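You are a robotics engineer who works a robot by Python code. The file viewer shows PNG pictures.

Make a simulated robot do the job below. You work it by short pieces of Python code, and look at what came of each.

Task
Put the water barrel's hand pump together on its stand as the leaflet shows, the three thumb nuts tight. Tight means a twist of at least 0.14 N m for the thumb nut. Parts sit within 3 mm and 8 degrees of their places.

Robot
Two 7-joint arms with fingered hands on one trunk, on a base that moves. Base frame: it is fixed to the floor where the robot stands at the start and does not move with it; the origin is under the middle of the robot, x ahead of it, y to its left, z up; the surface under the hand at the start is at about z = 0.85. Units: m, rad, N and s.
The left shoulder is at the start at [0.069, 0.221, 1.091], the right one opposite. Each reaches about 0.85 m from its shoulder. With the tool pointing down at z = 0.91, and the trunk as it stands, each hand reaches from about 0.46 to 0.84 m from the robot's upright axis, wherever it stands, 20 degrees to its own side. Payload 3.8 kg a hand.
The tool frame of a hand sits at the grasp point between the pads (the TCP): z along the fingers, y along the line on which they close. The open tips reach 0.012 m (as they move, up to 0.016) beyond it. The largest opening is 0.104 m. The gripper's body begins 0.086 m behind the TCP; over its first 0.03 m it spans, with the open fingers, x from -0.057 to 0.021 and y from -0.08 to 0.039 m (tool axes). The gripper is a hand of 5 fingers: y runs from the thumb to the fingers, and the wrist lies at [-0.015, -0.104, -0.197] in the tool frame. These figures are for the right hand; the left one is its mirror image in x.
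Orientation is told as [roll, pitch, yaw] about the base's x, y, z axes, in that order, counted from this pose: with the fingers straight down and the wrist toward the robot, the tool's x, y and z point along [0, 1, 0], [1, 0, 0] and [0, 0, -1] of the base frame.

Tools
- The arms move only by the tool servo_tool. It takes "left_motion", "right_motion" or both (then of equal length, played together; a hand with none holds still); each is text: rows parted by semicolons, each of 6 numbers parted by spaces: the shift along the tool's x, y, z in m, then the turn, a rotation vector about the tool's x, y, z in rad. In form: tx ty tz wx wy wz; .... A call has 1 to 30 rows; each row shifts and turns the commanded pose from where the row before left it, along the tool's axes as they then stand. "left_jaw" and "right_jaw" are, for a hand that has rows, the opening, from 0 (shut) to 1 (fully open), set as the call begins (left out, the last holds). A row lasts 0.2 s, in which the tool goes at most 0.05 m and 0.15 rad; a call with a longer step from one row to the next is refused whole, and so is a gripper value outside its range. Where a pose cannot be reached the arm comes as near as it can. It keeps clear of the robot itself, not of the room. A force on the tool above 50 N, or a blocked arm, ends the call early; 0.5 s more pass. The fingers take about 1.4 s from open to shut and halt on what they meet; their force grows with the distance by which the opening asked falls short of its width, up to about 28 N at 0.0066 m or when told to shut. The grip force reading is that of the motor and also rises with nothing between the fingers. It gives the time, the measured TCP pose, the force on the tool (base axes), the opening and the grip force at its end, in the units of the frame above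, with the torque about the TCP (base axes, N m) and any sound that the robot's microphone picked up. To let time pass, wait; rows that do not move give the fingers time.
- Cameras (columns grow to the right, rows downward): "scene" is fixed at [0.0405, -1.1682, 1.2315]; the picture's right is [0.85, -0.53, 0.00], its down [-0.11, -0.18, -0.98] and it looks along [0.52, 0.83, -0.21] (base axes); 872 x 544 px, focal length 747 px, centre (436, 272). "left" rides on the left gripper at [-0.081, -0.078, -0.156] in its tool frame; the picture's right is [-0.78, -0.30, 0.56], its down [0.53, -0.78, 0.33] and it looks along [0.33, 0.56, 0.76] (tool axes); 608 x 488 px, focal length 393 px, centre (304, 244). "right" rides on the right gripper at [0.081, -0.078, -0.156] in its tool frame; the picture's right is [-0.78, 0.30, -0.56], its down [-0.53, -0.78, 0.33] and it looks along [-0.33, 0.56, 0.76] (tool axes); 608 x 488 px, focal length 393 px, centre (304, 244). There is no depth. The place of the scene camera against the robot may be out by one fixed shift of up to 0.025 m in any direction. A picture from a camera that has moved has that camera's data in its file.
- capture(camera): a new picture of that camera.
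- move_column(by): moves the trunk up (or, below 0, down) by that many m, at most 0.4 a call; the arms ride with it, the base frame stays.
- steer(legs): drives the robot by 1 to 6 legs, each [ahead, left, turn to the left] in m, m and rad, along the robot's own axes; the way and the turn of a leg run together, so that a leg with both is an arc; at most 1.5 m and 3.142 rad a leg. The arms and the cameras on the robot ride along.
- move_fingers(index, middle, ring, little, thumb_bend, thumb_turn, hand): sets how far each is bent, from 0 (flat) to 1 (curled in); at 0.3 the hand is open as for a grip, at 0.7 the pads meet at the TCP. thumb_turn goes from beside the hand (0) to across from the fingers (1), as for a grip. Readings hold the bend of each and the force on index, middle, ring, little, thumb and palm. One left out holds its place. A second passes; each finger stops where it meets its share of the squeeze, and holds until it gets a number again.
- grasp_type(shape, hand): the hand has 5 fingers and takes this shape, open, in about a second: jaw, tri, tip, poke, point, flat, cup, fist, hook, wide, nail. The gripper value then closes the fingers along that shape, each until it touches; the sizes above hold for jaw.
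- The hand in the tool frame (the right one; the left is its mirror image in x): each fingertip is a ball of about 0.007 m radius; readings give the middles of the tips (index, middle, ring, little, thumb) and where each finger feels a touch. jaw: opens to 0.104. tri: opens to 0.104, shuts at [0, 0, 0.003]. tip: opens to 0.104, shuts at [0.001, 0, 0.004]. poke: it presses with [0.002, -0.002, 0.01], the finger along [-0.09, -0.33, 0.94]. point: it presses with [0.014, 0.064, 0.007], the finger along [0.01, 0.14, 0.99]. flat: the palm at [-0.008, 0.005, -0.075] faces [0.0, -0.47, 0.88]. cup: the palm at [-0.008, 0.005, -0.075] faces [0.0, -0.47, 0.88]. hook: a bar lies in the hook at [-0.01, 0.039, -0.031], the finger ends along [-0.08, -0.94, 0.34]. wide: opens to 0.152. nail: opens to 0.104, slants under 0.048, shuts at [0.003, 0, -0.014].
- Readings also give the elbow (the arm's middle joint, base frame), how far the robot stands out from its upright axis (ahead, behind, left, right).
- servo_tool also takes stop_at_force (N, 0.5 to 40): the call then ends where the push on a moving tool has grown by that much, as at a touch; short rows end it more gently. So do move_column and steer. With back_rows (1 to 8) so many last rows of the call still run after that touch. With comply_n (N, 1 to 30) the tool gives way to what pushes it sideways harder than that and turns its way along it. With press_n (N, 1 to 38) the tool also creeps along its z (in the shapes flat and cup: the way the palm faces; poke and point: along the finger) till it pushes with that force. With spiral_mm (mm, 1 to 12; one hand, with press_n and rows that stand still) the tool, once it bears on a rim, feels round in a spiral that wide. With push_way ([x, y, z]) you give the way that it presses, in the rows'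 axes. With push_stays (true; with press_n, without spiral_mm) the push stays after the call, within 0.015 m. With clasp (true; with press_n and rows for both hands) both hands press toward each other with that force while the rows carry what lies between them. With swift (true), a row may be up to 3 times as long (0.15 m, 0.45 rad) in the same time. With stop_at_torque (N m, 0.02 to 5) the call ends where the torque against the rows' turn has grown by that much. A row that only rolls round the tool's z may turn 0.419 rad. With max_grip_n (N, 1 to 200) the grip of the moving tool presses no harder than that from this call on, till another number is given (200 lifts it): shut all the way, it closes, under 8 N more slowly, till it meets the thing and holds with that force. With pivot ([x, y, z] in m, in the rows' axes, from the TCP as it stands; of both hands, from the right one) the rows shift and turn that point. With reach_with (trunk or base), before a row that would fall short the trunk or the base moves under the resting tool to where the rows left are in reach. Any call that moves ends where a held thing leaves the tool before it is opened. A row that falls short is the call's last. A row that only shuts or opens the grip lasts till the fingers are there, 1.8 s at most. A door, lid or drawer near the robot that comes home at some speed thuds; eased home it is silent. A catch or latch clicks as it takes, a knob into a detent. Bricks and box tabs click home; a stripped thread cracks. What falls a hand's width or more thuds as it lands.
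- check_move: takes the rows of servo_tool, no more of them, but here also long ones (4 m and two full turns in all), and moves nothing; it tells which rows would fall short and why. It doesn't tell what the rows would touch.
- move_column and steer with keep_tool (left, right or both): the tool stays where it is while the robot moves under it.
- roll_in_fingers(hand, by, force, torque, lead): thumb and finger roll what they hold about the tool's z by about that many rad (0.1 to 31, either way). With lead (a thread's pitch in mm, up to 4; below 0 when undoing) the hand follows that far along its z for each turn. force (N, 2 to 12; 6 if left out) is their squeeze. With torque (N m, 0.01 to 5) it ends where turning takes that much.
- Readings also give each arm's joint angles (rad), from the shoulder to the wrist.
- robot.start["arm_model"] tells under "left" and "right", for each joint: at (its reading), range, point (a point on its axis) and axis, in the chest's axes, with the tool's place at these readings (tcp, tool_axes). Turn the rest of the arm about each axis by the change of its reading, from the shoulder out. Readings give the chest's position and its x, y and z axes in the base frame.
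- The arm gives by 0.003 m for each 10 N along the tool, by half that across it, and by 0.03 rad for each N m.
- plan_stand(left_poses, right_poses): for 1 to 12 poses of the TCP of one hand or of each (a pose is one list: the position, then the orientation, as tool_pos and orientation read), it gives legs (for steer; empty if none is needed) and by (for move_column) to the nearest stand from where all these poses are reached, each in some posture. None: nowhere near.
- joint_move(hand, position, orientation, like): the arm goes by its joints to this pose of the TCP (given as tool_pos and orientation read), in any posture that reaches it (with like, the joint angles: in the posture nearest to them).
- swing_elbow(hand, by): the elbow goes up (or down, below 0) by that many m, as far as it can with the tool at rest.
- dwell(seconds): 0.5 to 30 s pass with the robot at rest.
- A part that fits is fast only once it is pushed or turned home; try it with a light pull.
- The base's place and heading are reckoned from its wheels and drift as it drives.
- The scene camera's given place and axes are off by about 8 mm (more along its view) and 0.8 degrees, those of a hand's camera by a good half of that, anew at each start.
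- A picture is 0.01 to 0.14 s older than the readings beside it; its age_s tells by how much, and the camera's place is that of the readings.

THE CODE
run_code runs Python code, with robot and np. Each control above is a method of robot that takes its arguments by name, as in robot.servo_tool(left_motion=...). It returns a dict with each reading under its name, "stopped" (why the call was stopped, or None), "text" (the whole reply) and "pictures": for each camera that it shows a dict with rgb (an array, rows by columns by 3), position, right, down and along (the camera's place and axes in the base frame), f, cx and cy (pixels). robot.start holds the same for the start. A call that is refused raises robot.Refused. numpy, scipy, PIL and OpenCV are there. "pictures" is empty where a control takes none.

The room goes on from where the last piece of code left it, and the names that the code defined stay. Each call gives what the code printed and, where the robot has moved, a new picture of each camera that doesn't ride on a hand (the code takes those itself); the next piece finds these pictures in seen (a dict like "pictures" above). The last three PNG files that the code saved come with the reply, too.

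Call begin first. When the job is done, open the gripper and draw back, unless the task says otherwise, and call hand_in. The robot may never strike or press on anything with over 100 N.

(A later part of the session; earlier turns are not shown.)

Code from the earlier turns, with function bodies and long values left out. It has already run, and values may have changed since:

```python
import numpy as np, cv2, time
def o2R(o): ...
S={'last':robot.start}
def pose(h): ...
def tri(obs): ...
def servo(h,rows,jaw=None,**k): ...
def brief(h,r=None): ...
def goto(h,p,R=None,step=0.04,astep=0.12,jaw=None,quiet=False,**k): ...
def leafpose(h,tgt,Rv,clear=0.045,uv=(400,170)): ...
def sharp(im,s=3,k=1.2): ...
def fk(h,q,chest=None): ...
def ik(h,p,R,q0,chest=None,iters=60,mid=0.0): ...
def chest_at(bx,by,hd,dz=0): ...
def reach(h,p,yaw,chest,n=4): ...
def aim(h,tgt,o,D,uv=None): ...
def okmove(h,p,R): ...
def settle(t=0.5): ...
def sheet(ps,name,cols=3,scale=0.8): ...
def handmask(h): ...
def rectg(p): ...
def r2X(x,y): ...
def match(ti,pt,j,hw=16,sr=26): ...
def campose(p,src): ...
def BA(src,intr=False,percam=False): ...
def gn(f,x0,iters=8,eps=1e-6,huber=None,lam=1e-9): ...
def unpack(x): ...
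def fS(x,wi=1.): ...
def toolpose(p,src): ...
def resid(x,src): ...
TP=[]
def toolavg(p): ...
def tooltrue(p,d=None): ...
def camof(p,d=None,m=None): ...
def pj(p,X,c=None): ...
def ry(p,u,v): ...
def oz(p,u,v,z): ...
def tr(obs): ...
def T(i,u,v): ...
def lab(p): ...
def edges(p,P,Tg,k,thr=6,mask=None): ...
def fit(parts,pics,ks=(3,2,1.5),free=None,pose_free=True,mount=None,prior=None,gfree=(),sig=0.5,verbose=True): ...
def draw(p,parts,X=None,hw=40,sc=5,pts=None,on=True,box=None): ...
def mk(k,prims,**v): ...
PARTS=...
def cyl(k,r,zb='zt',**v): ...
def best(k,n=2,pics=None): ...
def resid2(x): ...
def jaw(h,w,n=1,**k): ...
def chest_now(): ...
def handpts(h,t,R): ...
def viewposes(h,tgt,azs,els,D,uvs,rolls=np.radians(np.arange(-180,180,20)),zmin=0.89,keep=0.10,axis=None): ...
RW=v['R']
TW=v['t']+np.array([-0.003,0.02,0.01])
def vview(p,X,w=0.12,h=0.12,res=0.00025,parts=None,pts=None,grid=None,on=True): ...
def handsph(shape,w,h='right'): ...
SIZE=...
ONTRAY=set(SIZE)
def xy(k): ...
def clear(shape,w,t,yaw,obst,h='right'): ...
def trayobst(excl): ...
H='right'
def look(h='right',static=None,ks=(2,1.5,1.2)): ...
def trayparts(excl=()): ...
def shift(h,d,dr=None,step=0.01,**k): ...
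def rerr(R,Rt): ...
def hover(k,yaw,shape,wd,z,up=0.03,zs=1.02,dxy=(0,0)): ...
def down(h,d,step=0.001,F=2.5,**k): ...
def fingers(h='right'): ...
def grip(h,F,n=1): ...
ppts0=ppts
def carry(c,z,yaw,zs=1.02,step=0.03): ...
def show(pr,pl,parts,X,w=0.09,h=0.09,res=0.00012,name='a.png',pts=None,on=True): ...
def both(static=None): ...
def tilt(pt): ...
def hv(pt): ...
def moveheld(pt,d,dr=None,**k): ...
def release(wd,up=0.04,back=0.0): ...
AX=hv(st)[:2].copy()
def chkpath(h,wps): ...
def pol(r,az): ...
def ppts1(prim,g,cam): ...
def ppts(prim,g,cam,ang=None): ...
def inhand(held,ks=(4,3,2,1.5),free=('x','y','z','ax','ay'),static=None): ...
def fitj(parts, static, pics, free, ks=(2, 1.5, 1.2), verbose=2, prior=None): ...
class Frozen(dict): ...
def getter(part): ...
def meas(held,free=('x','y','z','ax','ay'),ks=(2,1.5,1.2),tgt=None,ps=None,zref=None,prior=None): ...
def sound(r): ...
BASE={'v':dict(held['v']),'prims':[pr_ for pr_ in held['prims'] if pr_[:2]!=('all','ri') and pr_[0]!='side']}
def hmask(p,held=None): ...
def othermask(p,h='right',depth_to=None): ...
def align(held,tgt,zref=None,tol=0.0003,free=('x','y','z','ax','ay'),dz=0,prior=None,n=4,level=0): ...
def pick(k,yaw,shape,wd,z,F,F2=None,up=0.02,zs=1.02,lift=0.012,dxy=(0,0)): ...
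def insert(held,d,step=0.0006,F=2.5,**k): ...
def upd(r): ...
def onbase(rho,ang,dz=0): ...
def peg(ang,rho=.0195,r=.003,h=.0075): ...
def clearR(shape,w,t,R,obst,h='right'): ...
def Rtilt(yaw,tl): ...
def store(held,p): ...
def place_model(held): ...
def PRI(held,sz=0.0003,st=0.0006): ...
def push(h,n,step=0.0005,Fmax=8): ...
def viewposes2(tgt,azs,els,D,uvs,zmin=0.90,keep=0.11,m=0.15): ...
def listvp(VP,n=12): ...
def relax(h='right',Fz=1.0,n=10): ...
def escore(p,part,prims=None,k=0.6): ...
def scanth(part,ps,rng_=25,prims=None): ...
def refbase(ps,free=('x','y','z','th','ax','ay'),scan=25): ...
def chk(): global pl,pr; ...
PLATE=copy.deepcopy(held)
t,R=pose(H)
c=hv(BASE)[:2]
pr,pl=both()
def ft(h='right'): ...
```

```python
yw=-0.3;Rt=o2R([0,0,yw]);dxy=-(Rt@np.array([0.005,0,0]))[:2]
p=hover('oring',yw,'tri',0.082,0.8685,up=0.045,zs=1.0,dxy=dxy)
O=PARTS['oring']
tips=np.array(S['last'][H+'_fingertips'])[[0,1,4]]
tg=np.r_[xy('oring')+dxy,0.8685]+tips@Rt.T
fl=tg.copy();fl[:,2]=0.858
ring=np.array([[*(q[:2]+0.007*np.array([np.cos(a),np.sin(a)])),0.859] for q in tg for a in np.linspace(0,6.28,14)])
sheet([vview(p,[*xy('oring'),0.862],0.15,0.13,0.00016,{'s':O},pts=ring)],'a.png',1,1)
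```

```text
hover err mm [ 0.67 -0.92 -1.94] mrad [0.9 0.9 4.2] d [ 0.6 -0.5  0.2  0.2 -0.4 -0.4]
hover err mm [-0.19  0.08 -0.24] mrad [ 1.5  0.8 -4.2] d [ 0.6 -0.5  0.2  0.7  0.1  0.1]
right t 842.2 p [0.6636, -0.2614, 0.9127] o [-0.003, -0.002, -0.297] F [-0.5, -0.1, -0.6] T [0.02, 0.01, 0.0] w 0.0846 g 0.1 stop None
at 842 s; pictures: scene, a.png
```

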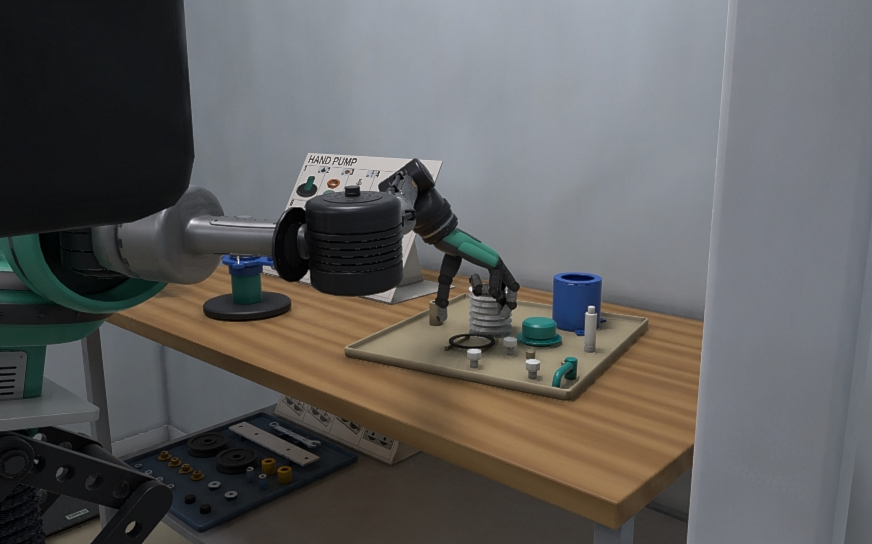

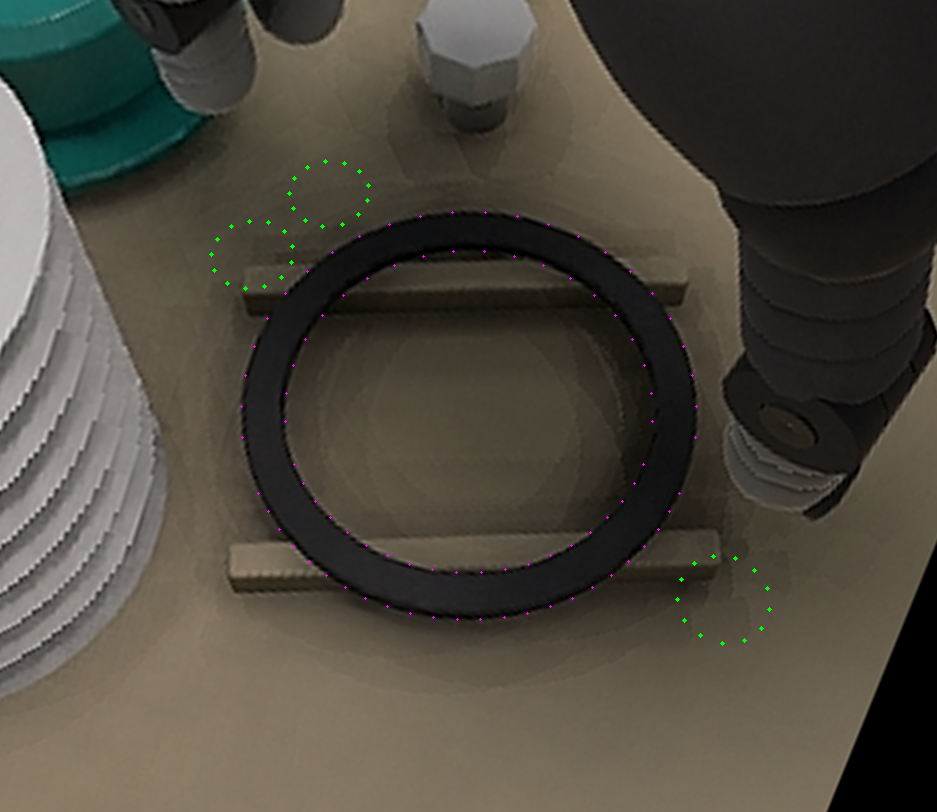

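```python
def unv(p,X,w,h,res,px,z):
    C_,R=camof(p);X=np.asarray(X,float);a=X-C_;a/=np.linalg.norm(a);rx=np.cross(a,[0,0,1]);rx/=np.linalg.norm(rx);dn=np.cross(a,rx)
    W=int(w/res);Hh=int(h/res);P=X+(px[0]-W/2)*res*rx+(px[1]-Hh/2)*res*dn;d=P-C_;return C_+d*(z-C_[2])/d[2]
X=[*xy('oring'),0.862]
cs=[(243,268),(685,260),(685,285),(245,296),(229,545),(718,533),(720,562),(229,577)]
Q=np.array([unv(p,X,0.15,0.13,0.00016,q,0.8617) for q in cs]);print(((Q[:,:2]-xy('oring'))*1000).round(1))
dirn=(Q[0]-Q[1]+Q[3]-Q[2]+Q[4]-Q[5]+Q[7]-Q[6])[:2];dirn/=np.linalg.norm(dirn);print(np.degrees(np.arctan2(dirn[1],dirn[0])))
nrm=np.array([-dirn[1],dirn[0]]);print((((Q[:,:2]-xy('oring'))@np.c_[dirn,nrm])*1000).round(1))
fit({'n':PARTS['nut2']},[p],ks=(2,1.5),pose_free=False,free=('x','y'));print(SIZE)
ob=trayobst(['oring'])
for i,(a_,b_) in enumerate([((Q[0]+Q[3])/2,(Q[1]+Q[2])/2),((Q[4]+Q[7])/2,(Q[5]+Q[6])/2)]):
    for j,s in enumerate(np.linspace(0.04,0.96,20)): ob['r%d_%d'%(i,j)]=((a_*(1-s)+b_*s)[:2],0.0032,0.8617)
for off in(0.0,0.003,0.005):
  for yw in np.arange(-1.3,-0.5,0.1):
    Rt=o2R([0,0,yw]);t_=np.r_[xy('oring')-(Rt@np.array([off,0.0005,0]))[:2],0.8683]
    print('off %.3f yaw %.1f'%(off,yw),[(round(1000*d,1),k) for d,k in [clear('tri',0.078,t_,yw,ob),clear('tri',0.07,t_,yw,ob)]])
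```

```text
[[ 45.9  -6.3]
 [-19.9 -41.6]
 [-21.9 -37. ]
 [ 42.7  -1.7]
 [ 21.8  37.8]
 [-43.9   2.1]
 [-46.    6.3]
 [ 19.1  42.2]]
28.57015646171918
[[ 37.3 -27.4]
 [-37.4 -27. ]
 [-36.9 -22. ]
 [ 36.7 -21.9]
 [ 37.2  22.7]
 [-37.6  22.8]
 [-37.4  27.6]
 [ 36.9  27.9]]
n        x=694.3 y=-317.1 z=878.1 r=9.8 | n 18 med 0.23
{'orange': (0.0265, 0.865), 'tube': (0.023, 0.917), 'bellows': (0.036, 0.928), 'housing': (0.04, 0.9385), 'oring': (0.036, 0.865), 'plate': (0.0155, 0.867), 'brass': (0.006, 0.87), 'red1': (0.006, 0.872), 'red2': (0.006, 0.872), 'grey': (0.0125, 0.88), 'nut1': (0.0105, 0.878), 'nut2': (0.0105, 0.878), 'nut3': (0.0105, 0.878), 'button': (0.036, 0.889), 'riser': (0.0086, 0.924), 'spout': (0.0086, 0.882), 'spring': (0.01, 0.895), 'base': (0.07, 0.895)}
off 0.000 yaw -1.3 [(np.float64(-1.8), 'nut2'), (np.float64(0.9), 'nut2')]
off 0.000 yaw -1.2 [(np.float64(-0.8), 'nut2'), (np.float64(2.0), 'nut2')]
off 0.000 yaw -1.1 [(np.float64(0.5), 'nut2'), (np.float64(3.1), 'nut2')]
off 0.000 yaw -1.0 [(np.float64(-1.5), 'nut2'), (np.float64(1.3), 'nut2')]
off 0.000 yaw -0.9 [(np.float64(-1.7), 'nut2'), (np.float64(1.0), 'nut2')]
off 0.000 yaw -0.8 [(np.float64(0.0), 'nut2'), (np.float64(2.2), 'nut2')]
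off 0.000 yaw -0.7 [(np.float64(3.1), 'nut2'), (np.float64(1.0), 'r0_3')]
off 0.000 yaw -0.6 [(np.float64(2.1), 'r0_1'), (np.float64(-1.3), 'r0_2')]
off 0.003 yaw -1.3 [(np.float64(-1.1), 'nut2'), (np.float64(1.5), 'nut2')]
off 0.003 yaw -1.2 [(np.float64(-1.2), 'nut2'), (np.float64(1.6), 'nut2')]
off 0.003 yaw -1.1 [(np.float64(0.5), 'nut2'), (np.float64(3.1), 'nut2')]
off 0.003 yaw -1.0 [(np.float64(-1.1), 'nut2'), (np.float64(1.6), 'nut2')]
off 0.003 yaw -0.9 [(np.float64(-2.4), 'nut2'), (np.float64(0.3), 'nut2')]
off 0.003 yaw -0.8 [(np.float64(-1.8), 'nut2'), (np.float64(0.6), 'nut2')]
off 0.003 yaw -0.7 [(np.float64(0.6), 'nut2'), (np.float64(2.1), 'r0_4')]
off 0.003 yaw -0.6 [(np.float64(3.3), 'r0_2'), (np.float64(-0.1), 'r0_3')]
off 0.005 yaw -1.3 [(np.float64(-0.4), 'nut2'), (np.float64(2.2), 'nut2')]
off 0.005 yaw -1.2 [(np.float64(-1.2), 'nut2'), (np.float64(1.6), 'nut2')]
off 0.005 yaw -1.1 [(np.float64(-0.2), 'nut2'), (np.float64(2.5), 'nut2')]
off 0.005 yaw -1.0 [(np.float64(-0.5), 'nut2'), (np.float64(2.1), 'nut2')]
off 0.005 yaw -0.9 [(np.float64(-2.6), 'nut2'), (np.float64(0.1), 'nut2')]
off 0.005 yaw -0.8 [(np.float64(-2.8), 'nut2'), (np.float64(-0.3), 'nut2')]
off 0.005 yaw -0.7 [(np.float64(-0.9), 'nut2'), (np.float64(1.0), 'nut2')]
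off 0.005 yaw -0.6 [(np.float64(2.4), 'nut2'), (np.float64(0.6), 'r1_16')]
at 842 s; pictures: none, as the robot has not moved
```

```python
SIZE['spring']=(0.007,0.872);SIZE['plate']=(0.012,0.864)
def obs(excl):
    o=trayobst(excl);o['speg']=(xy('spring'),.007,.872);o['pring']=(xy('plate'),.012,.864);return o
NEW=np.array([0.656,-0.356])
print(clear('tip',0.036,[*xy('nut2'),0.877],-0.3,obs(['nut2'])),clear('tip',0.036,[*NEW,0.877],0.6,obs(['nut2'])),clear('tip',0.036,[*NEW,0.877],-0.3,obs(['nut2'])))
sheet([vview(p,[*NEW,0.856],0.12,0.1,0.0002,{},pts=np.array([[*NEW,0.8555]]))],'b.png',1,1)
p=hover('nut2',-0.3,'tip',0.034,0.877,up=0.02,zs=0.97)
print(PARTS['nut2'])
sheet([vview(p,[*xy('nut2'),0.868],0.06,0.06,0.0001,{'s':PARTS['nut2']}),vview(p,[*NEW,0.856],0.09,0.09,0.00015,{},pts=np.array([[*NEW,0.8555]]))],'a.png',2,1)
```

```text
(np.float64(0.010812795071911244), 'speg') (np.float64(0.0174417610987676), 'speg') (np.float64(-7.211068037624689e-05), 'nut1')
hover err mm [-1.25  0.31  0.61] mrad [1.8 1.3 3.9] d [ 0.3  0.4 -0.2  0.5  0.3 -1.4]
hover err mm [-0.09  0.58 -0.17] mrad [1.3 1.7 3.8] d [ 0.2 -0.1 -0.8  0.3  0.8 -1.2]
hover err mm [-0.35  0.08  0.43] mrad [-6.2 -0.7 -5.4] d [ 0.9  0.3 -0.4 -0.4 -0.1 -1.2]
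right t 849.8 p [0.6932, -0.3173, 0.8968] o [0.007, 0.002, -0.293] F [0.2, 0.4, 0.2] T [0.01, 0.0, 0.0] w 0.0342 g 0.1 stop None
{'v': {'x': np.float64(0.6943462017579846), 'y': np.float64(-0.31714738641995166), 'z': np.float64(0.8780552867385121), 'r': np.float64(0.009794812843557236)}, 'prims': [('all', 'r', 'z', 24)]}
at 850 s; pictures: scene, b.png, a.png
```

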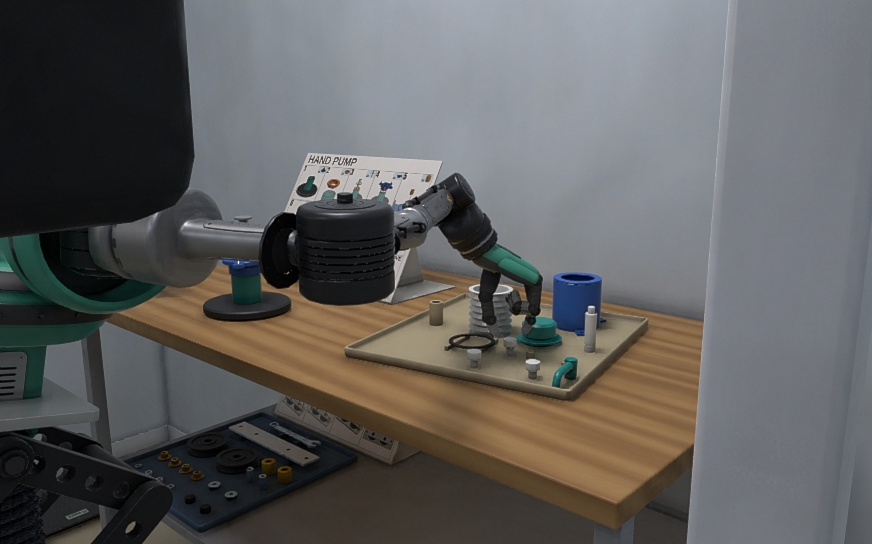

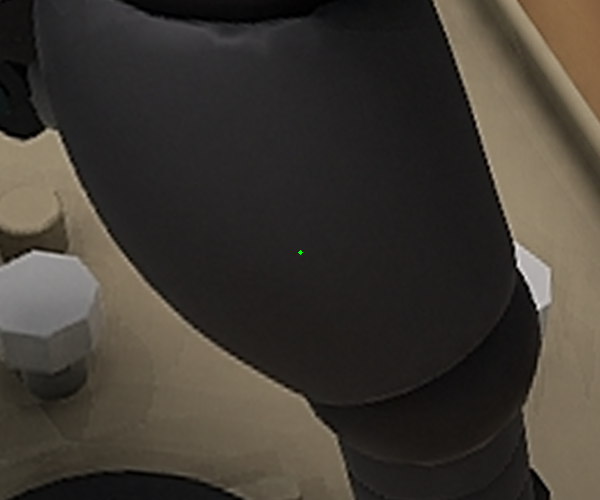

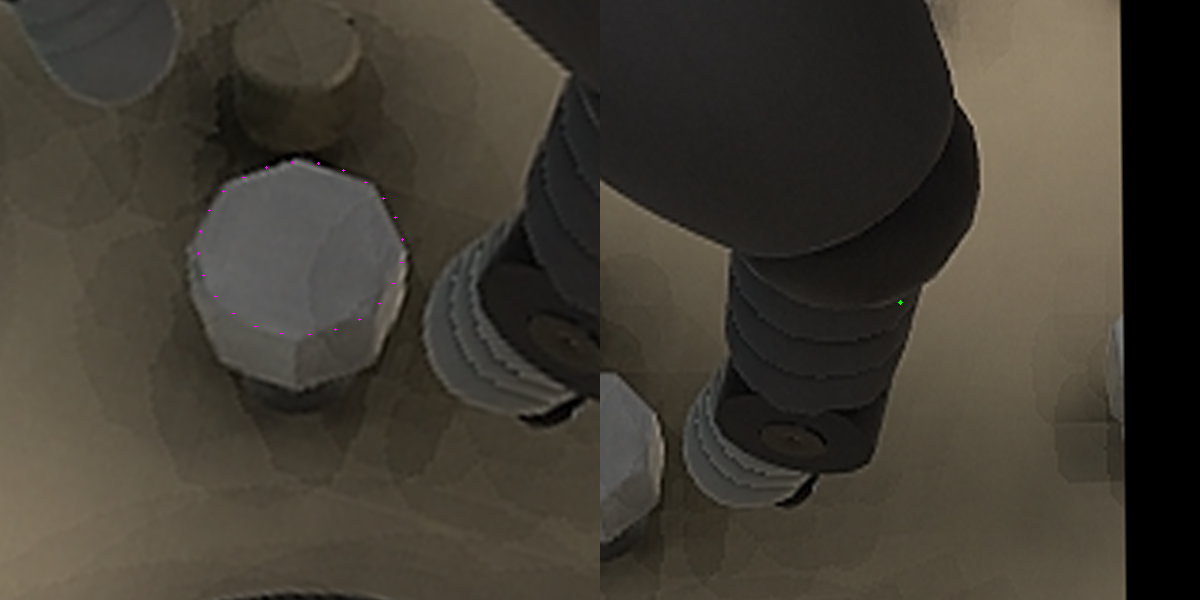

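```python
for q in TP[:]:
    uv=pj(q,np.array([[*NEW,0.8555]]))[0]
    if 60<uv[0]<540 and 40<uv[1]<440 and q['mask'][int(uv[1]),int(uv[0])]>0 and q['mask'][min(487,int(uv[1])+30),int(uv[0])]>0: break
sheet([vview(q,[*NEW,0.856],0.14,0.12,0.0002,{},pts=np.array([[*NEW,0.8555]]))],'b.png',1,1)
```

```text
at 850 s; pictures: b.png
```

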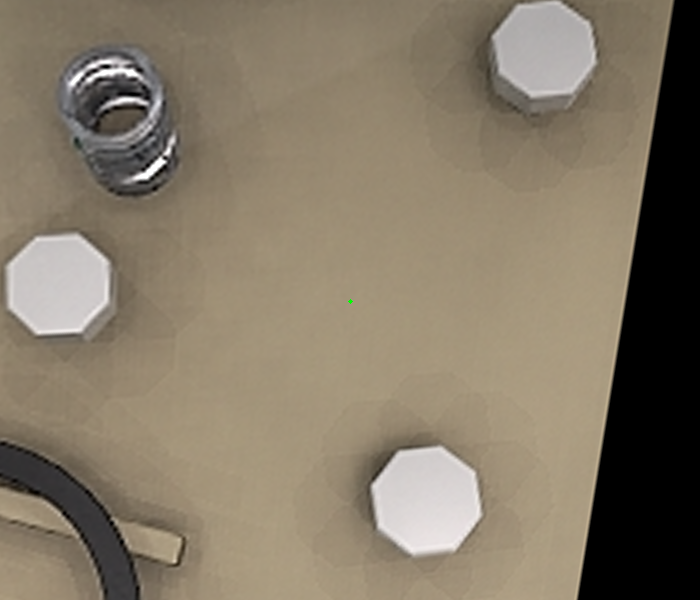

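```python
_pp0=ppts0
def ppts0(prim,g,cam,ang=None):
    if prim[0] not in('oct','octs'): return _pp0(prim,g,cam)
    c=np.array([g('x'),g('y')]);a=g(prim[1]);th=g('th')/.05;az=np.arctan2(cam[1]-c[1],cam[0]-c[0]);P=[];Tg=[]
    if prim[0]=='oct':
        k0=int(round((az-prim[4] if len(prim)>4 else az-th)/(np.pi/4)))
        ks={'far':[3,4,5],'near':[-1,0,1],'all':range(8)}[prim[3]]
        for k in ks:
            n=th+(k0+k)*np.pi/4;u=np.array([np.cos(n),np.sin(n)]);v=np.array([-u[1],u[0]])
            for s in(-.25,0,.25): P.append([*(c+a*u+v*s*a),g(prim[2])]);Tg.append([*v,0])
        return np.array(P),np.array(Tg)
    Rv=a/np.cos(np.pi/8);V=[c+Rv*np.array([np.cos(n),np.sin(n)]) for n in th+np.pi/8+np.arange(8)*np.pi/4]
    u=(c-cam[:2])/np.linalg.norm(c-cam[:2]);v=np.array([-u[1],u[0]]);s=[((q-cam[:2])@v)/((q-cam[:2])@u) for q in V]
    for q in(V[int(np.argmax(s))],V[int(np.argmin(s))]):
        for z in np.linspace(g(prim[2]),g(prim[3]),prim[4]): P.append([*q,z]);Tg.append([0,0,1.])
    return np.array(P),np.array(Tg)
def nutmodel(x,y,z,th,shank=True):
    pr=[('oct','a','z','far'),('oct','a','z-Hh','near'),('octs','a','z-0.001','z-Hh+0.001',4)]
    if shank: pr+=[('near','rs','z-L',12)]
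    return {'v':dict(x=x,y=y,z=z,th=th*.05,ax=0,ay=0,a=0.010,Hh=0.011,rs=0.006,L=0.0225),'prims':pr}
N2=nutmodel(*xy('nut2'),0.878,0.08)
try:
    fit({'n':N2},[p,q],ks=(3,2,1.5),pose_free=False,free=('x','y','z','th','a','Hh'),verbose=2)
except Exception as ex:
    import traceback;traceback.print_exc()
sheet([vview(p,[*xy('nut2'),0.868],0.05,0.05,0.0001,{'s':N2}),vview(q,[*xy('nut2'),0.868],0.05,0.05,0.0001,{'s':N2})],'a.png',2,1)
```

```text
n        x=694.5(0.1) y=-317.0(0.2) z=877.8(0.4) th=0.6(1.3) ax=0.0 ay=0.0 a=9.6(0.1) Hh=9.8(0.4) rs=6.0 L=22.5 | n 54 med 0.24
at 850 s; pictures: a.png
```

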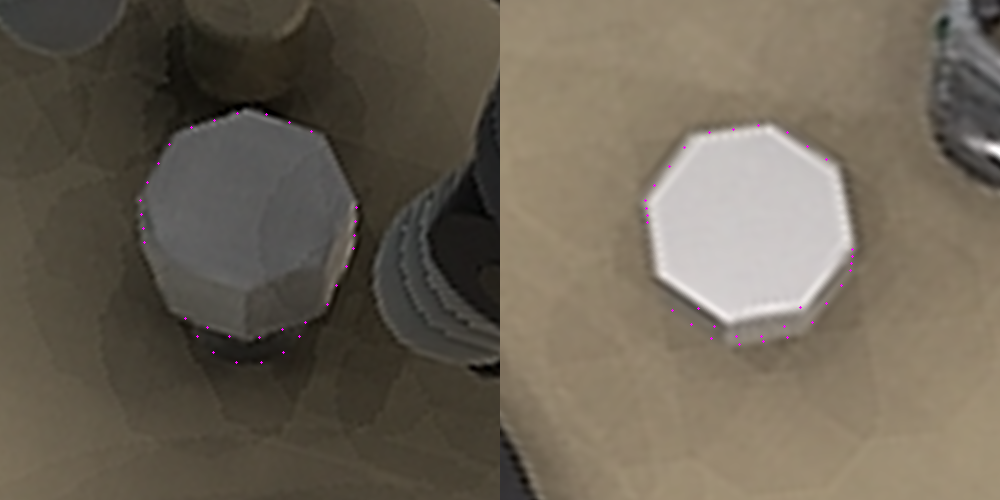

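```python
PARTS['nut2']['v'].update(x=N2['v']['x'],y=N2['v']['y'])
ok=pick('nut2',0.02,'tip',0.034,0.8775,4,up=0.018,zs=0.89,lift=0.008)
if ok:
    r=down(H,-0.022,0.005,None);settle()
    p=look(H,trayparts());t,R=tooltrue(p)
    held=nutmodel(*t[:2],t[2]+0.0003,0.02);held['v'].update(a=0.0097,Hh=0.0098)
    fit({'h':held},[p],ks=(3,2,1.5),pose_free=False,free=('x','y','th','ax','ay'),verbose=2)
    sheet([vview(p,hv(held)-[0,0,.02],0.07,0.08,0.0001,{'s':held})],'a.png',1,1)
```

```text
hover err mm [0.35 0.1  0.5 ] mrad [ 1.6 -5.9  2. ] d [ 0.5  0.8 -0.4  0.5 -0.7  1.3]
right t 851.6 p [0.6933, -0.317, 0.8959] o [-0.001, 0.008, 0.016] F [-1.1, 0.1, -0.2] T [0.0, 0.02, 0.02] w 0.0342 g 0.1 stop None
at grasp err [ 0.14 -0.03 -0.85]
at grasp err [-0.08 -0.1   0.68]
right t 857.2 p [0.6938, -0.3181, 0.8763] o [-0.001, 0.008, 0.016] F [0.3, -0.8, -0.8] T [0.01, 0.0, 0.01] w 0.0136 g 4.2 stop None
   tips [[-1.0, 14.0, 4.0], [-8.9, -4.3, -55.3], [-0.6, -16.7, 3.4]] ff [4.3, 0.1, 0.0, 0.0, 4.5, 0.0] [('right_touch', [[-0.0008, 0.0091, 0.0051], None, None, None, [0.0001, -0.0107, 0.0039]])]
   tips [[-1.0, 14.0, 4.0], [-8.9, -4.3, -55.3], [-0.6, -16.7, 3.4]] ff [4.3, 0.1, 0.0, 0.1, 4.2, 0.0] [('right_touch', [[0.0003, 0.0095, 0.0058], None, None, None, [-0.0001, -0.0112, 0.0033]])]
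h        x=693.4(0.2) y=-317.9(0.2) z=907.2 th=-0.8(1.7) ax=0.2(0.7) ay=-0.7(0.8) a=9.7 Hh=9.8 rs=6.0 L=22.5 | n 19 med 0.12
at 861 s; pictures: scene, a.png
```

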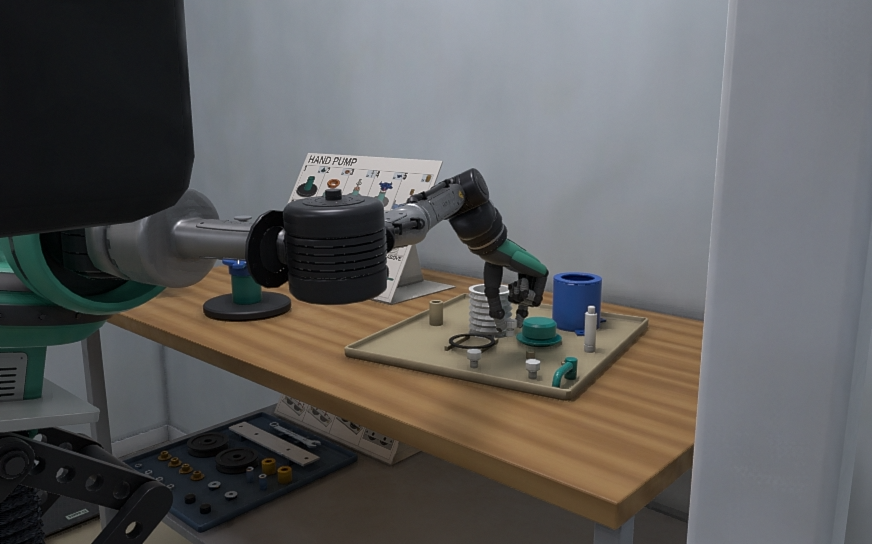

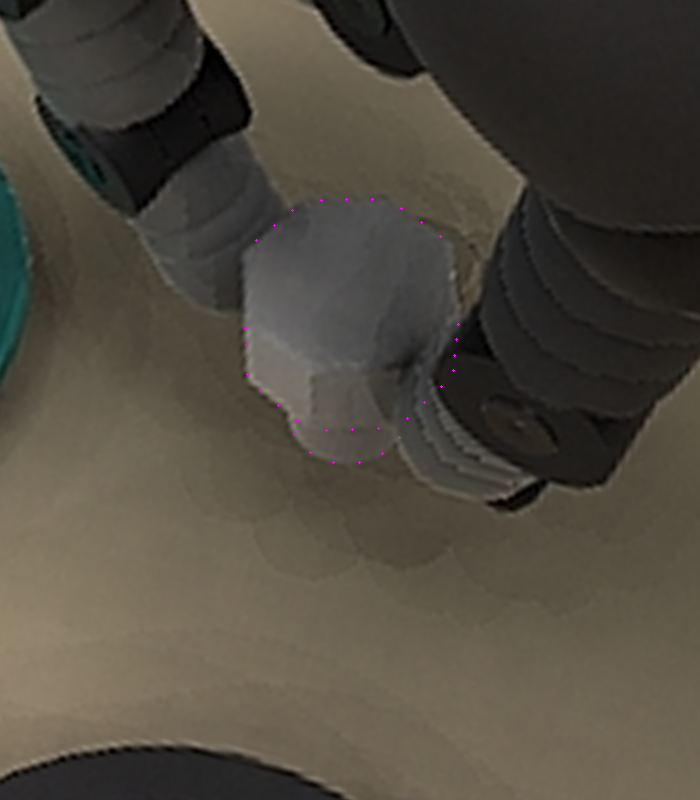

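```python
r=carry(NEW,0.884,0.6,zs=0.915,step=0.015)
r=down(H,0.012,0.001,1.8);settle();brief(H)
relax(Fz=0.8)
release(0.032,up=0.03)
ONTRAY.add('nut2');PARTS['nut2']['v'].update(x=NEW[0],y=NEW[1])
p=look(H,{k:v for k,v in trayparts().items() if k!='nut2'})
t,R=tooltrue(p)
N2=nutmodel(*t[:2],0.878,0.6);N2['v'].update(a=0.0097,Hh=0.0098)
fit({'h':N2},[p],ks=(4,3,2,1.5),pose_free=False,free=('x','y','th'),verbose=2)
PARTS['nut2']['v'].update(x=N2['v']['x'],y=N2['v']['y'])
sheet([vview(p,hv(N2)-[0,0,.01],0.07,0.06,0.00012,{'s':N2})],'a.png',1,1)
ob={**obs(['oring']),**{k:v for k,v in ob.items() if k.startswith('r0_') or k.startswith('r1_')}}
for off in(0.005,):
  for yw in np.arange(-1.3,-0.5,0.1):
    Rt=o2R([0,0,yw]);t_=np.r_[xy('oring')-(Rt@np.array([off,0.0005,0]))[:2],0.8683]
    print('off %.3f yaw %.1f'%(off,yw),[(round(1000*d,1),k) for d,k in [clear('tri',0.082,t_,yw,ob),clear('tri',0.07,t_,yw,ob)]],chkpath(H,[(t_+[0,0,.08],[0,0,yw]),(t_,[0,0,yw])])[:120])
```

```text
right t 865.5 p [0.6563, -0.3565, 0.8819] o [-0.007, 0.001, 0.601] F [-0.2, 0.7, -0.2] T [0.03, -0.01, 0.0] w 0.0136 g 3.8 stop None
right t 868.3 p [0.6563, -0.3547, 0.877] o [-0.007, 0.001, 0.601] F [-0.1, -0.2, 2.6] T [-0.02, 0.04, -0.03] w 0.0137 g 3.8 stop None
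relaxed [-0.31, -0.22, 0.64]
   tips [[-0.1, 23.5, 4.9], [-9.4, -4.5, -47.7], [0.5, -23.4, 2.6]] ff [0.0, 0.0, 0.1, 0.1, 0.0, 0.1] []
right t 874.5 p [0.6562, -0.3556, 0.9068] o [-0.006, -0.001, 0.6] F [0.6, 0.3, -0.1] T [-0.05, -0.02, 0.02] w 0.0316 g 0.1 stop None
h        x=657.4(0.1) y=-356.9(0.1) z=878.0 th=30.5(1.3) ax=0.0 ay=0.0 a=9.7 Hh=9.8 rs=6.0 L=22.5 | n 31 med 0.16
off 0.005 yaw -1.3 [(np.float64(8.6), 'r0_16'), (np.float64(2.9), 'r0_16')] every row is in reach
off 0.005 yaw -1.2 [(np.float64(10.8), 'r0_15'), (np.float64(4.9), 'r0_15')] every row is in reach
off 0.005 yaw -1.1 [(np.float64(12.5), 'r0_14'), (np.float64(6.6), 'r0_14')] every row is in reach
off 0.005 yaw -1.0 [(np.float64(12.5), 'r0_7'), (np.float64(6.6), 'r0_8')] every row is in reach
off 0.005 yaw -0.9 [(np.float64(11.5), 'r0_6'), (np.float64(5.7), 'r0_6')] every row is in reach
off 0.005 yaw -0.8 [(np.float64(10.1), 'r0_5'), (np.float64(4.4), 'r0_5')] every row is in reach
off 0.005 yaw -0.7 [(np.float64(8.2), 'r1_16'), (np.float64(2.7), 'r1_15')] every row is in reach
off 0.005 yaw -0.6 [(np.float64(5.8), 'r1_17'), (np.float64(0.6), 'r1_16')] every row is in reach
at 875 s; pictures: scene, a.png
```

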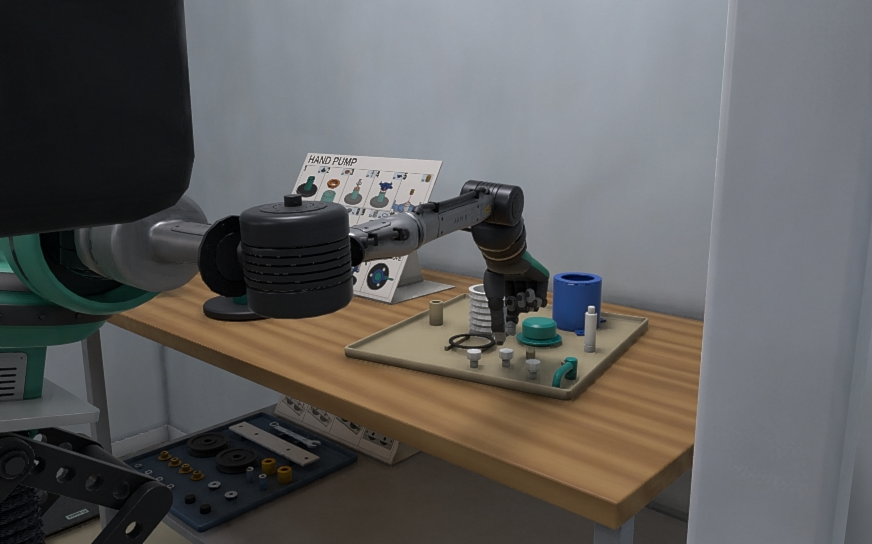

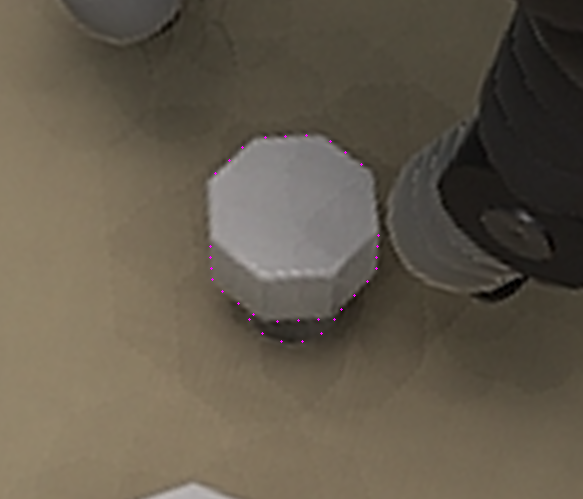

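```python
yw=-0.9;Rt=o2R([0,0,yw]);dxy=-(Rt@np.array([0.005,0.0,0]))[:2]
p=hover('oring',yw,'tri',0.082,0.868,up=0.02,zs=0.98,dxy=dxy)
r=down(H,tooltrue(p)[0][2]-0.8665,0.0012,2.0);settle();brief(H);fingers()
if r['stopped']: relax(Fz=0.7)
p=look(H,trayparts());t,R=tooltrue(p);print(t,(np.r_[xy('oring'),0.8632]-t)@R*1000)
sheet([vview(p,[*xy('oring'),0.862],0.13,0.12,0.00016,{'s':O})],'a.png',1,1)
```

```text
hover err mm [-3.51  1.07  0.81] mrad [-8.4  1.3 -0.5] d [-0.3  0.3 -0.2  1.1  0.4 -1.6]
hover err mm [ 0.38 -0.22  0.13] mrad [-0.9 -4.   0. ] d [ 0.1 -0.4 -0.4  0.5 -0.4  0. ]
right t 883.3 p [0.6608, -0.2591, 0.8889] o [-0.005, 0.004, -0.9] F [0.5, 0.0, -0.6] T [-0.02, -0.02, 0.01] w 0.0802 g 0.0 stop None
right t 888.2 p [0.6611, -0.2603, 0.8674] o [-0.001, -0.002, -0.9] F [-0.8, 0.1, 1.9] T [-0.07, -0.02, -0.01] w 0.0797 g 0.0 stop None
   tips [[8.3, 47.4, 4.3], [-9.0, 47.9, 4.1], [0.3, -48.5, 3.6]] ff [0.0, 2.0, 0.0, 0.1, 0.1, 0.0] [('right_touch', [None, [-0.0114, 0.0494, 0.0114], None, None, None])]
relaxed [-0.37, -0.32, -0.11]
[ 0.6611 -0.2604  0.8689] [5.4483 0.6505 5.728 ]
at 890 s; pictures: scene, a.png
```

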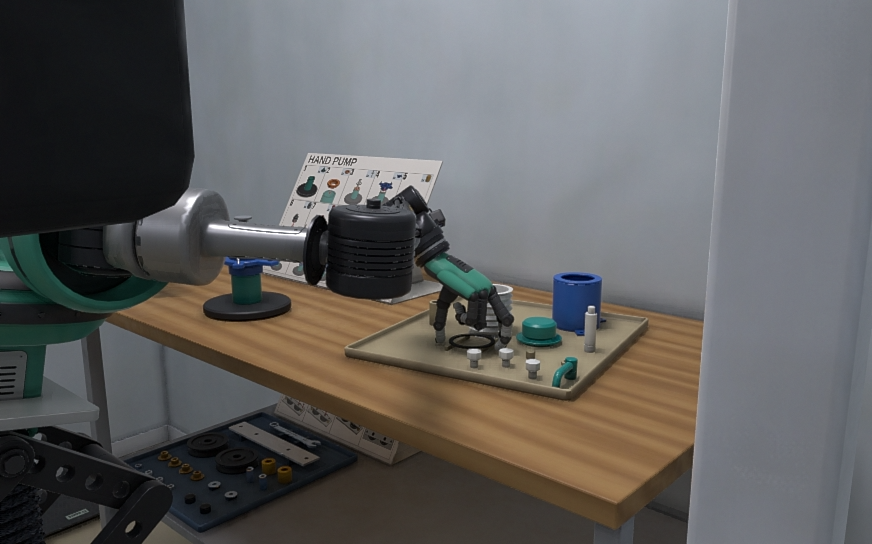

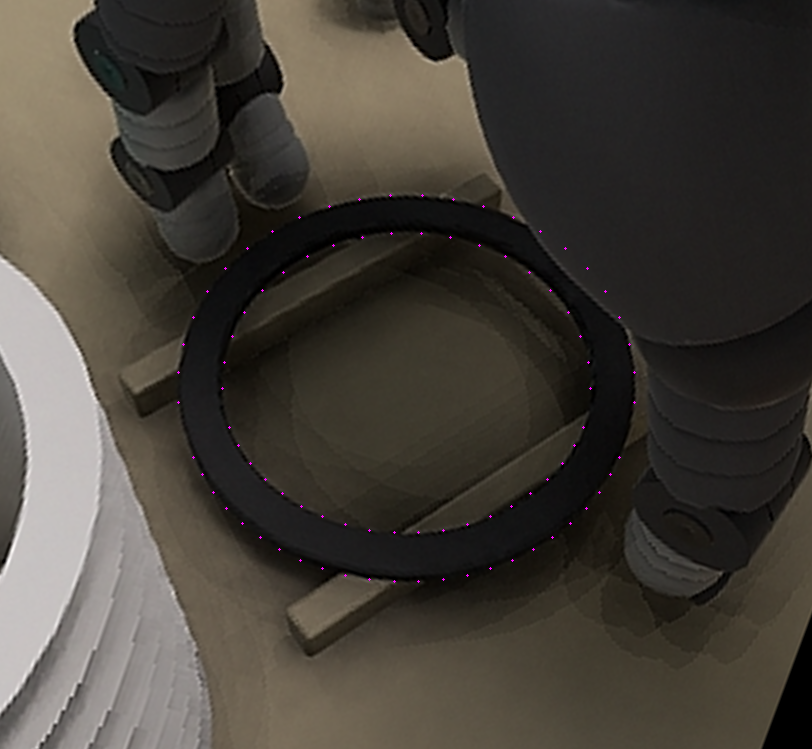

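```python
down(H,0.0009,0.001,None);settle();brief(H)
grip(H,4);ONTRAY.discard('oring')
r=down(H,-0.004,0.001,None);settle(0.8);fingers()
r=down(H,-0.008,0.002,None);settle(0.8);fingers()
p=look(H,trayparts());t,R=tooltrue(p)
held={'v':dict(x=xy('oring')[0],y=xy('oring')[1],z=t[2]-0.0032,ax=0,ay=0,r=0.036,ri=0.0293,T=0.0025),'prims':[('far','r','z',48),('near','r','z-T',48),('near','ri','z',40),('far','ri','z-T',40)]}
p=inhand(held,ks=(3,2,1.5),static=trayparts())
sheet([vview(p,hv(held),0.13,0.12,0.00016,{'s':held})],'a.png',1,1)
```

```text
right t 890.9 p [0.6611, -0.2589, 0.8684] o [-0.002, 0.001, -0.9] F [0.2, 0.3, 0.2] T [-0.02, 0.03, 0.0] w 0.0798 g 0.1 stop None
right t 892.5 p [0.661, -0.2589, 0.8686] o [-0.002, 0.001, -0.9] F [0.1, 0.3, 1.0] T [-0.04, -0.01, 0.0] w 0.0637 g 4.2 stop None
   tips [[8.7, 40.8, 4.1], [-7.9, 38.7, 3.5], [0.4, -38.9, 2.7]] ff [2.1, 1.9, 0.0, 0.0, 3.7, 0.0] [('right_touch', [[0.0078, 0.0359, 0.0008], [-0.0075, 0.0353, 0.0039], None, None, [-0.0001, -0.0336, 0.0029]])]
   tips [[8.7, 40.8, 4.1], [-7.9, 38.7, 3.5], [0.4, -38.9, 2.7]] ff [2.0, 1.1, 0.0, 0.1, 3.6, 0.1] [('right_touch', [[0.0078, 0.0366, 0.0012], [-0.0067, 0.0341, 0.0022], None, None, [0.0014, -0.0331, 0.0023]])]
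   tips [[8.7, 40.8, 4.1], [-7.9, 38.7, 3.5], [0.4, -38.9, 2.7]] ff [2.1, 1.3, 0.1, 0.0, 3.5, 0.0] [('right_touch', [[0.008, 0.036, 0.0014], [-0.0058, 0.0342, 0.0025], None, None, [0.0016, -0.0329, 0.0035]])]
in hand mm [6.1 0.8 1.4] tilt [ 0.7 -2.5] th 0.0
at 896 s; pictures: scene, a.png
```

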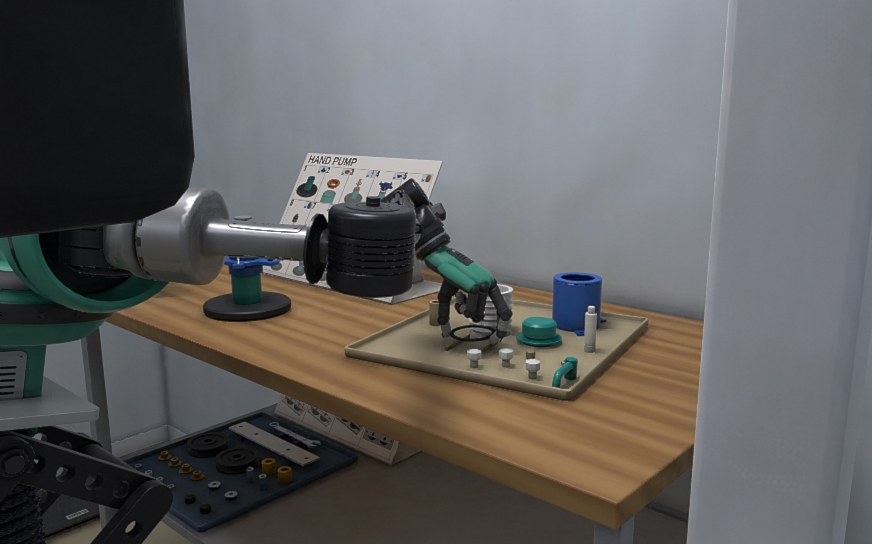

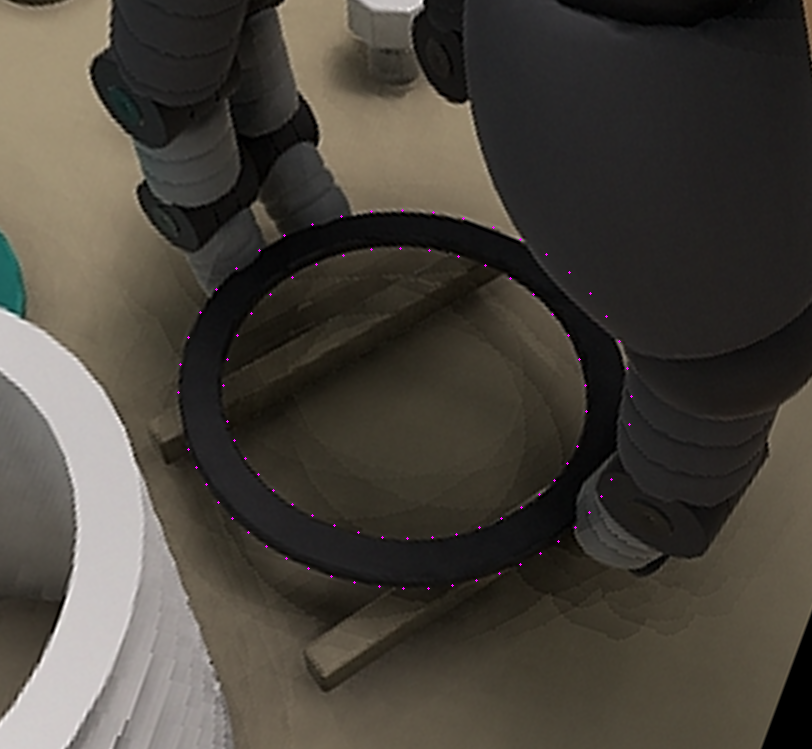

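```python
store(held,p)
yw=0.65;c=hv(BASE)[:2]-(o2R([0,0,yw])@held['loc'])[:2]
r=carry(c,1.045,yw,zs=1.07)
place_model(held);fingers()
pr,pl=both();refbase((pr,pl));TC=hv(BASE)[:2]
pr,pl=meas(held,tgt=TC,ks=(3,2,1.5),ps=(pr,pl));print(hv(held))
show(pr,pl,{'h':held},np.array([*AX[:2],1.01]),w=0.13,h=0.14,res=0.00021)
```

```text
right t 905.4 p [0.4479, 0.1513, 1.0457] o [-0.002, -0.001, 0.652] F [-0.1, -0.4, 0.3] T [0.0, 0.03, -0.01] w 0.0636 g 3.2 stop None
   tips [[7.5, 40.2, 4.1], [-7.9, 38.7, 3.5], [0.0, -38.7, 2.8]] ff [2.4, 1.2, 0.0, 0.0, 3.6, 0.0] [('right_touch', [[0.0073, 0.0362, 0.0009], [-0.0055, 0.0344, 0.0012], None, None, [0.0003, -0.0334, 0.0032]])]
b x=443.1(0.1) y=157.8(0.1) z=948.4(0.2) th=-52.7(0.1) ax=-0.2(0.1) ay=0.2(0.1) | n 262 med 0.35
   base off [0.76 0.19] z 0.9484 th -60.36 tilt [-0.18  0.17]
h x=445.6(0.1) y=156.6(0.1) z=1044.7(0.1) ax=3.2(0.1) ay=0.1(0.1) | n 146 med 0.32
   tilt deg [3.66 0.11] off mm [ 2.41 -1.18] in hand [6.  0.8 0.7] d [0.2 0.2 0.1] [-0.6  0.6 -0.3]
[0.4456 0.1566 1.0447]
at 905 s; pictures: scene, a.png
```

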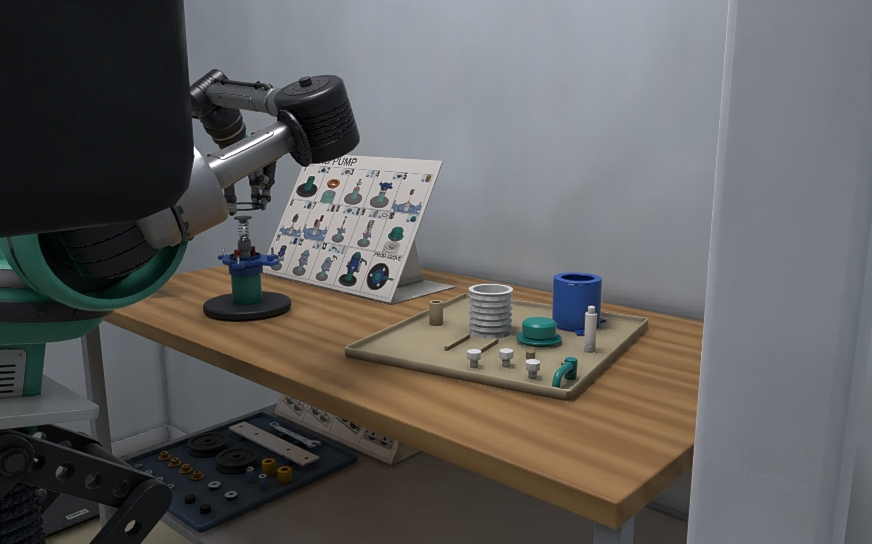

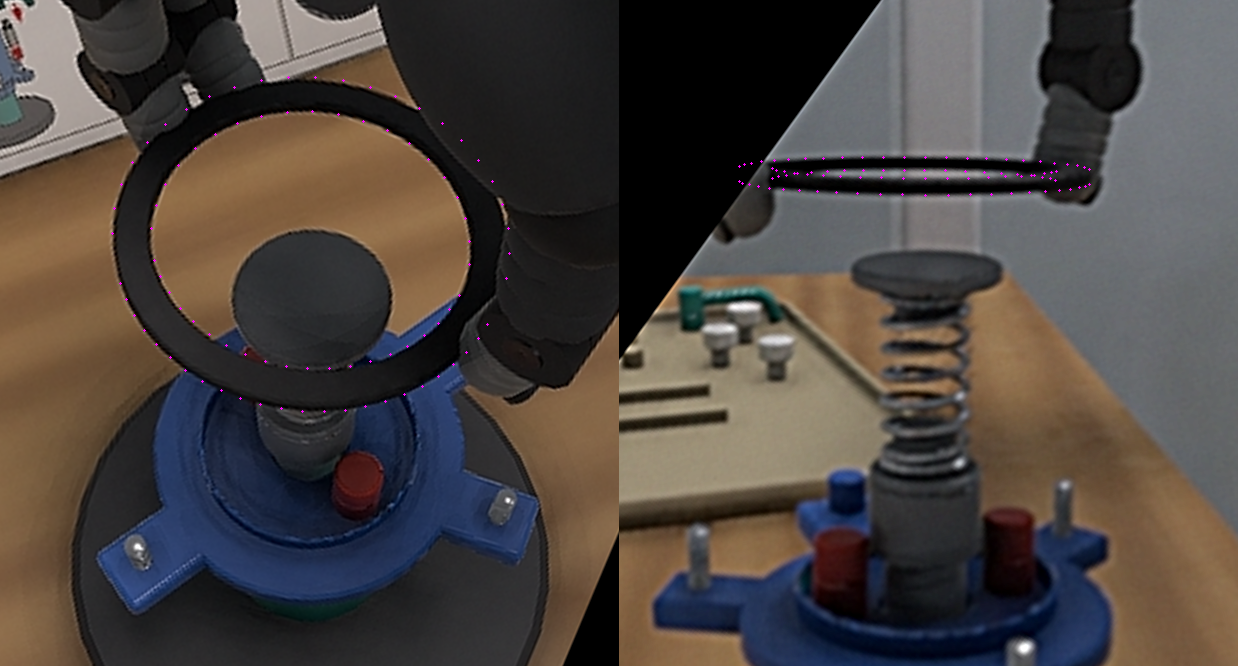

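```python
moveheld(held,[*(-held['off']),-0.003],-tilt(held)*0.4,step=0.003)
pr,pl=meas(held,tgt=TC,ks=(2.5,2,1.5))
moveheld(held,[*(-held['off']),-0.028],step=0.004,stop_at_force=1.5)
pr,pl=meas(held,tgt=TC,ks=(3,2,1.5));brief(H)
moveheld(held,[*(-held['off']),-0.02],step=0.004,stop_at_force=1.5)
pr,pl=meas(held,tgt=TC,ks=(3,2,1.5));brief(H);fingers();print(hv(held))
show(pr,pl,{'h':held,'p':PLATE},np.array([*AX[:2],1.0]),w=0.13,h=0.14,res=0.00021)
```

```text
h x=443.0(0.1) y=158.4(0.1) z=1041.7(0.1) ax=2.1(0.1) ay=-0.1(0.1) | n 142 med 0.27
   tilt deg [ 2.41 -0.09] off mm [-0.1   0.58] in hand [6.  0.9 0.8] d [ 0.3  0.8 -0.1] [-0.4  0.6 -0.3]
h x=442.8(0.1) y=158.0(0.1) z=1013.3(0.1) ax=2.0(0.1) ay=0.0(0.1) | n 141 med 0.30
   tilt deg [2.26 0.03] off mm [-0.32  0.14] in hand [6.1 0.7 0.6] d [-0.  -0.5  0.7] [-0.5  0.5 -0.3]
right t 909.0 p [0.4461, 0.1524, 1.0131] o [-0.019, 0.007, 0.645] F [-0.6, 0.4, 0.2] T [0.01, -0.04, 0.02] w 0.0636 g 3.5 stop None
h x=443.8(0.1) y=158.1(0.1) z=992.7(0.1) ax=2.0(0.1) ay=-0.1(0.1) | n 120 med 0.26
   tilt deg [ 2.34 -0.12] off mm [0.7 0.3] in hand [6.  0.8 0.8] d [1.1 0.  0.3] [-0.5  0.4 -0.3]
right t 911.1 p [0.4454, 0.1534, 0.9929] o [-0.019, 0.007, 0.645] F [0.2, 0.3, -0.8] T [0.04, 0.02, -0.03] w 0.0635 g 3.9 stop None
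   tips [[7.5, 40.2, 4.1], [-7.9, 38.7, 3.5], [0.0, -38.7, 2.8]] ff [2.4, 1.1, 0.0, 0.0, 3.6, 0.0] [('right_touch', [[0.0079, 0.0363, 0.0012], [-0.0065, 0.0342, 0.0007], None, None, [0.0009, -0.0333, 0.0036]])]
[0.4438 0.1581 0.9927]
at 911 s; pictures: scene, a.png
```

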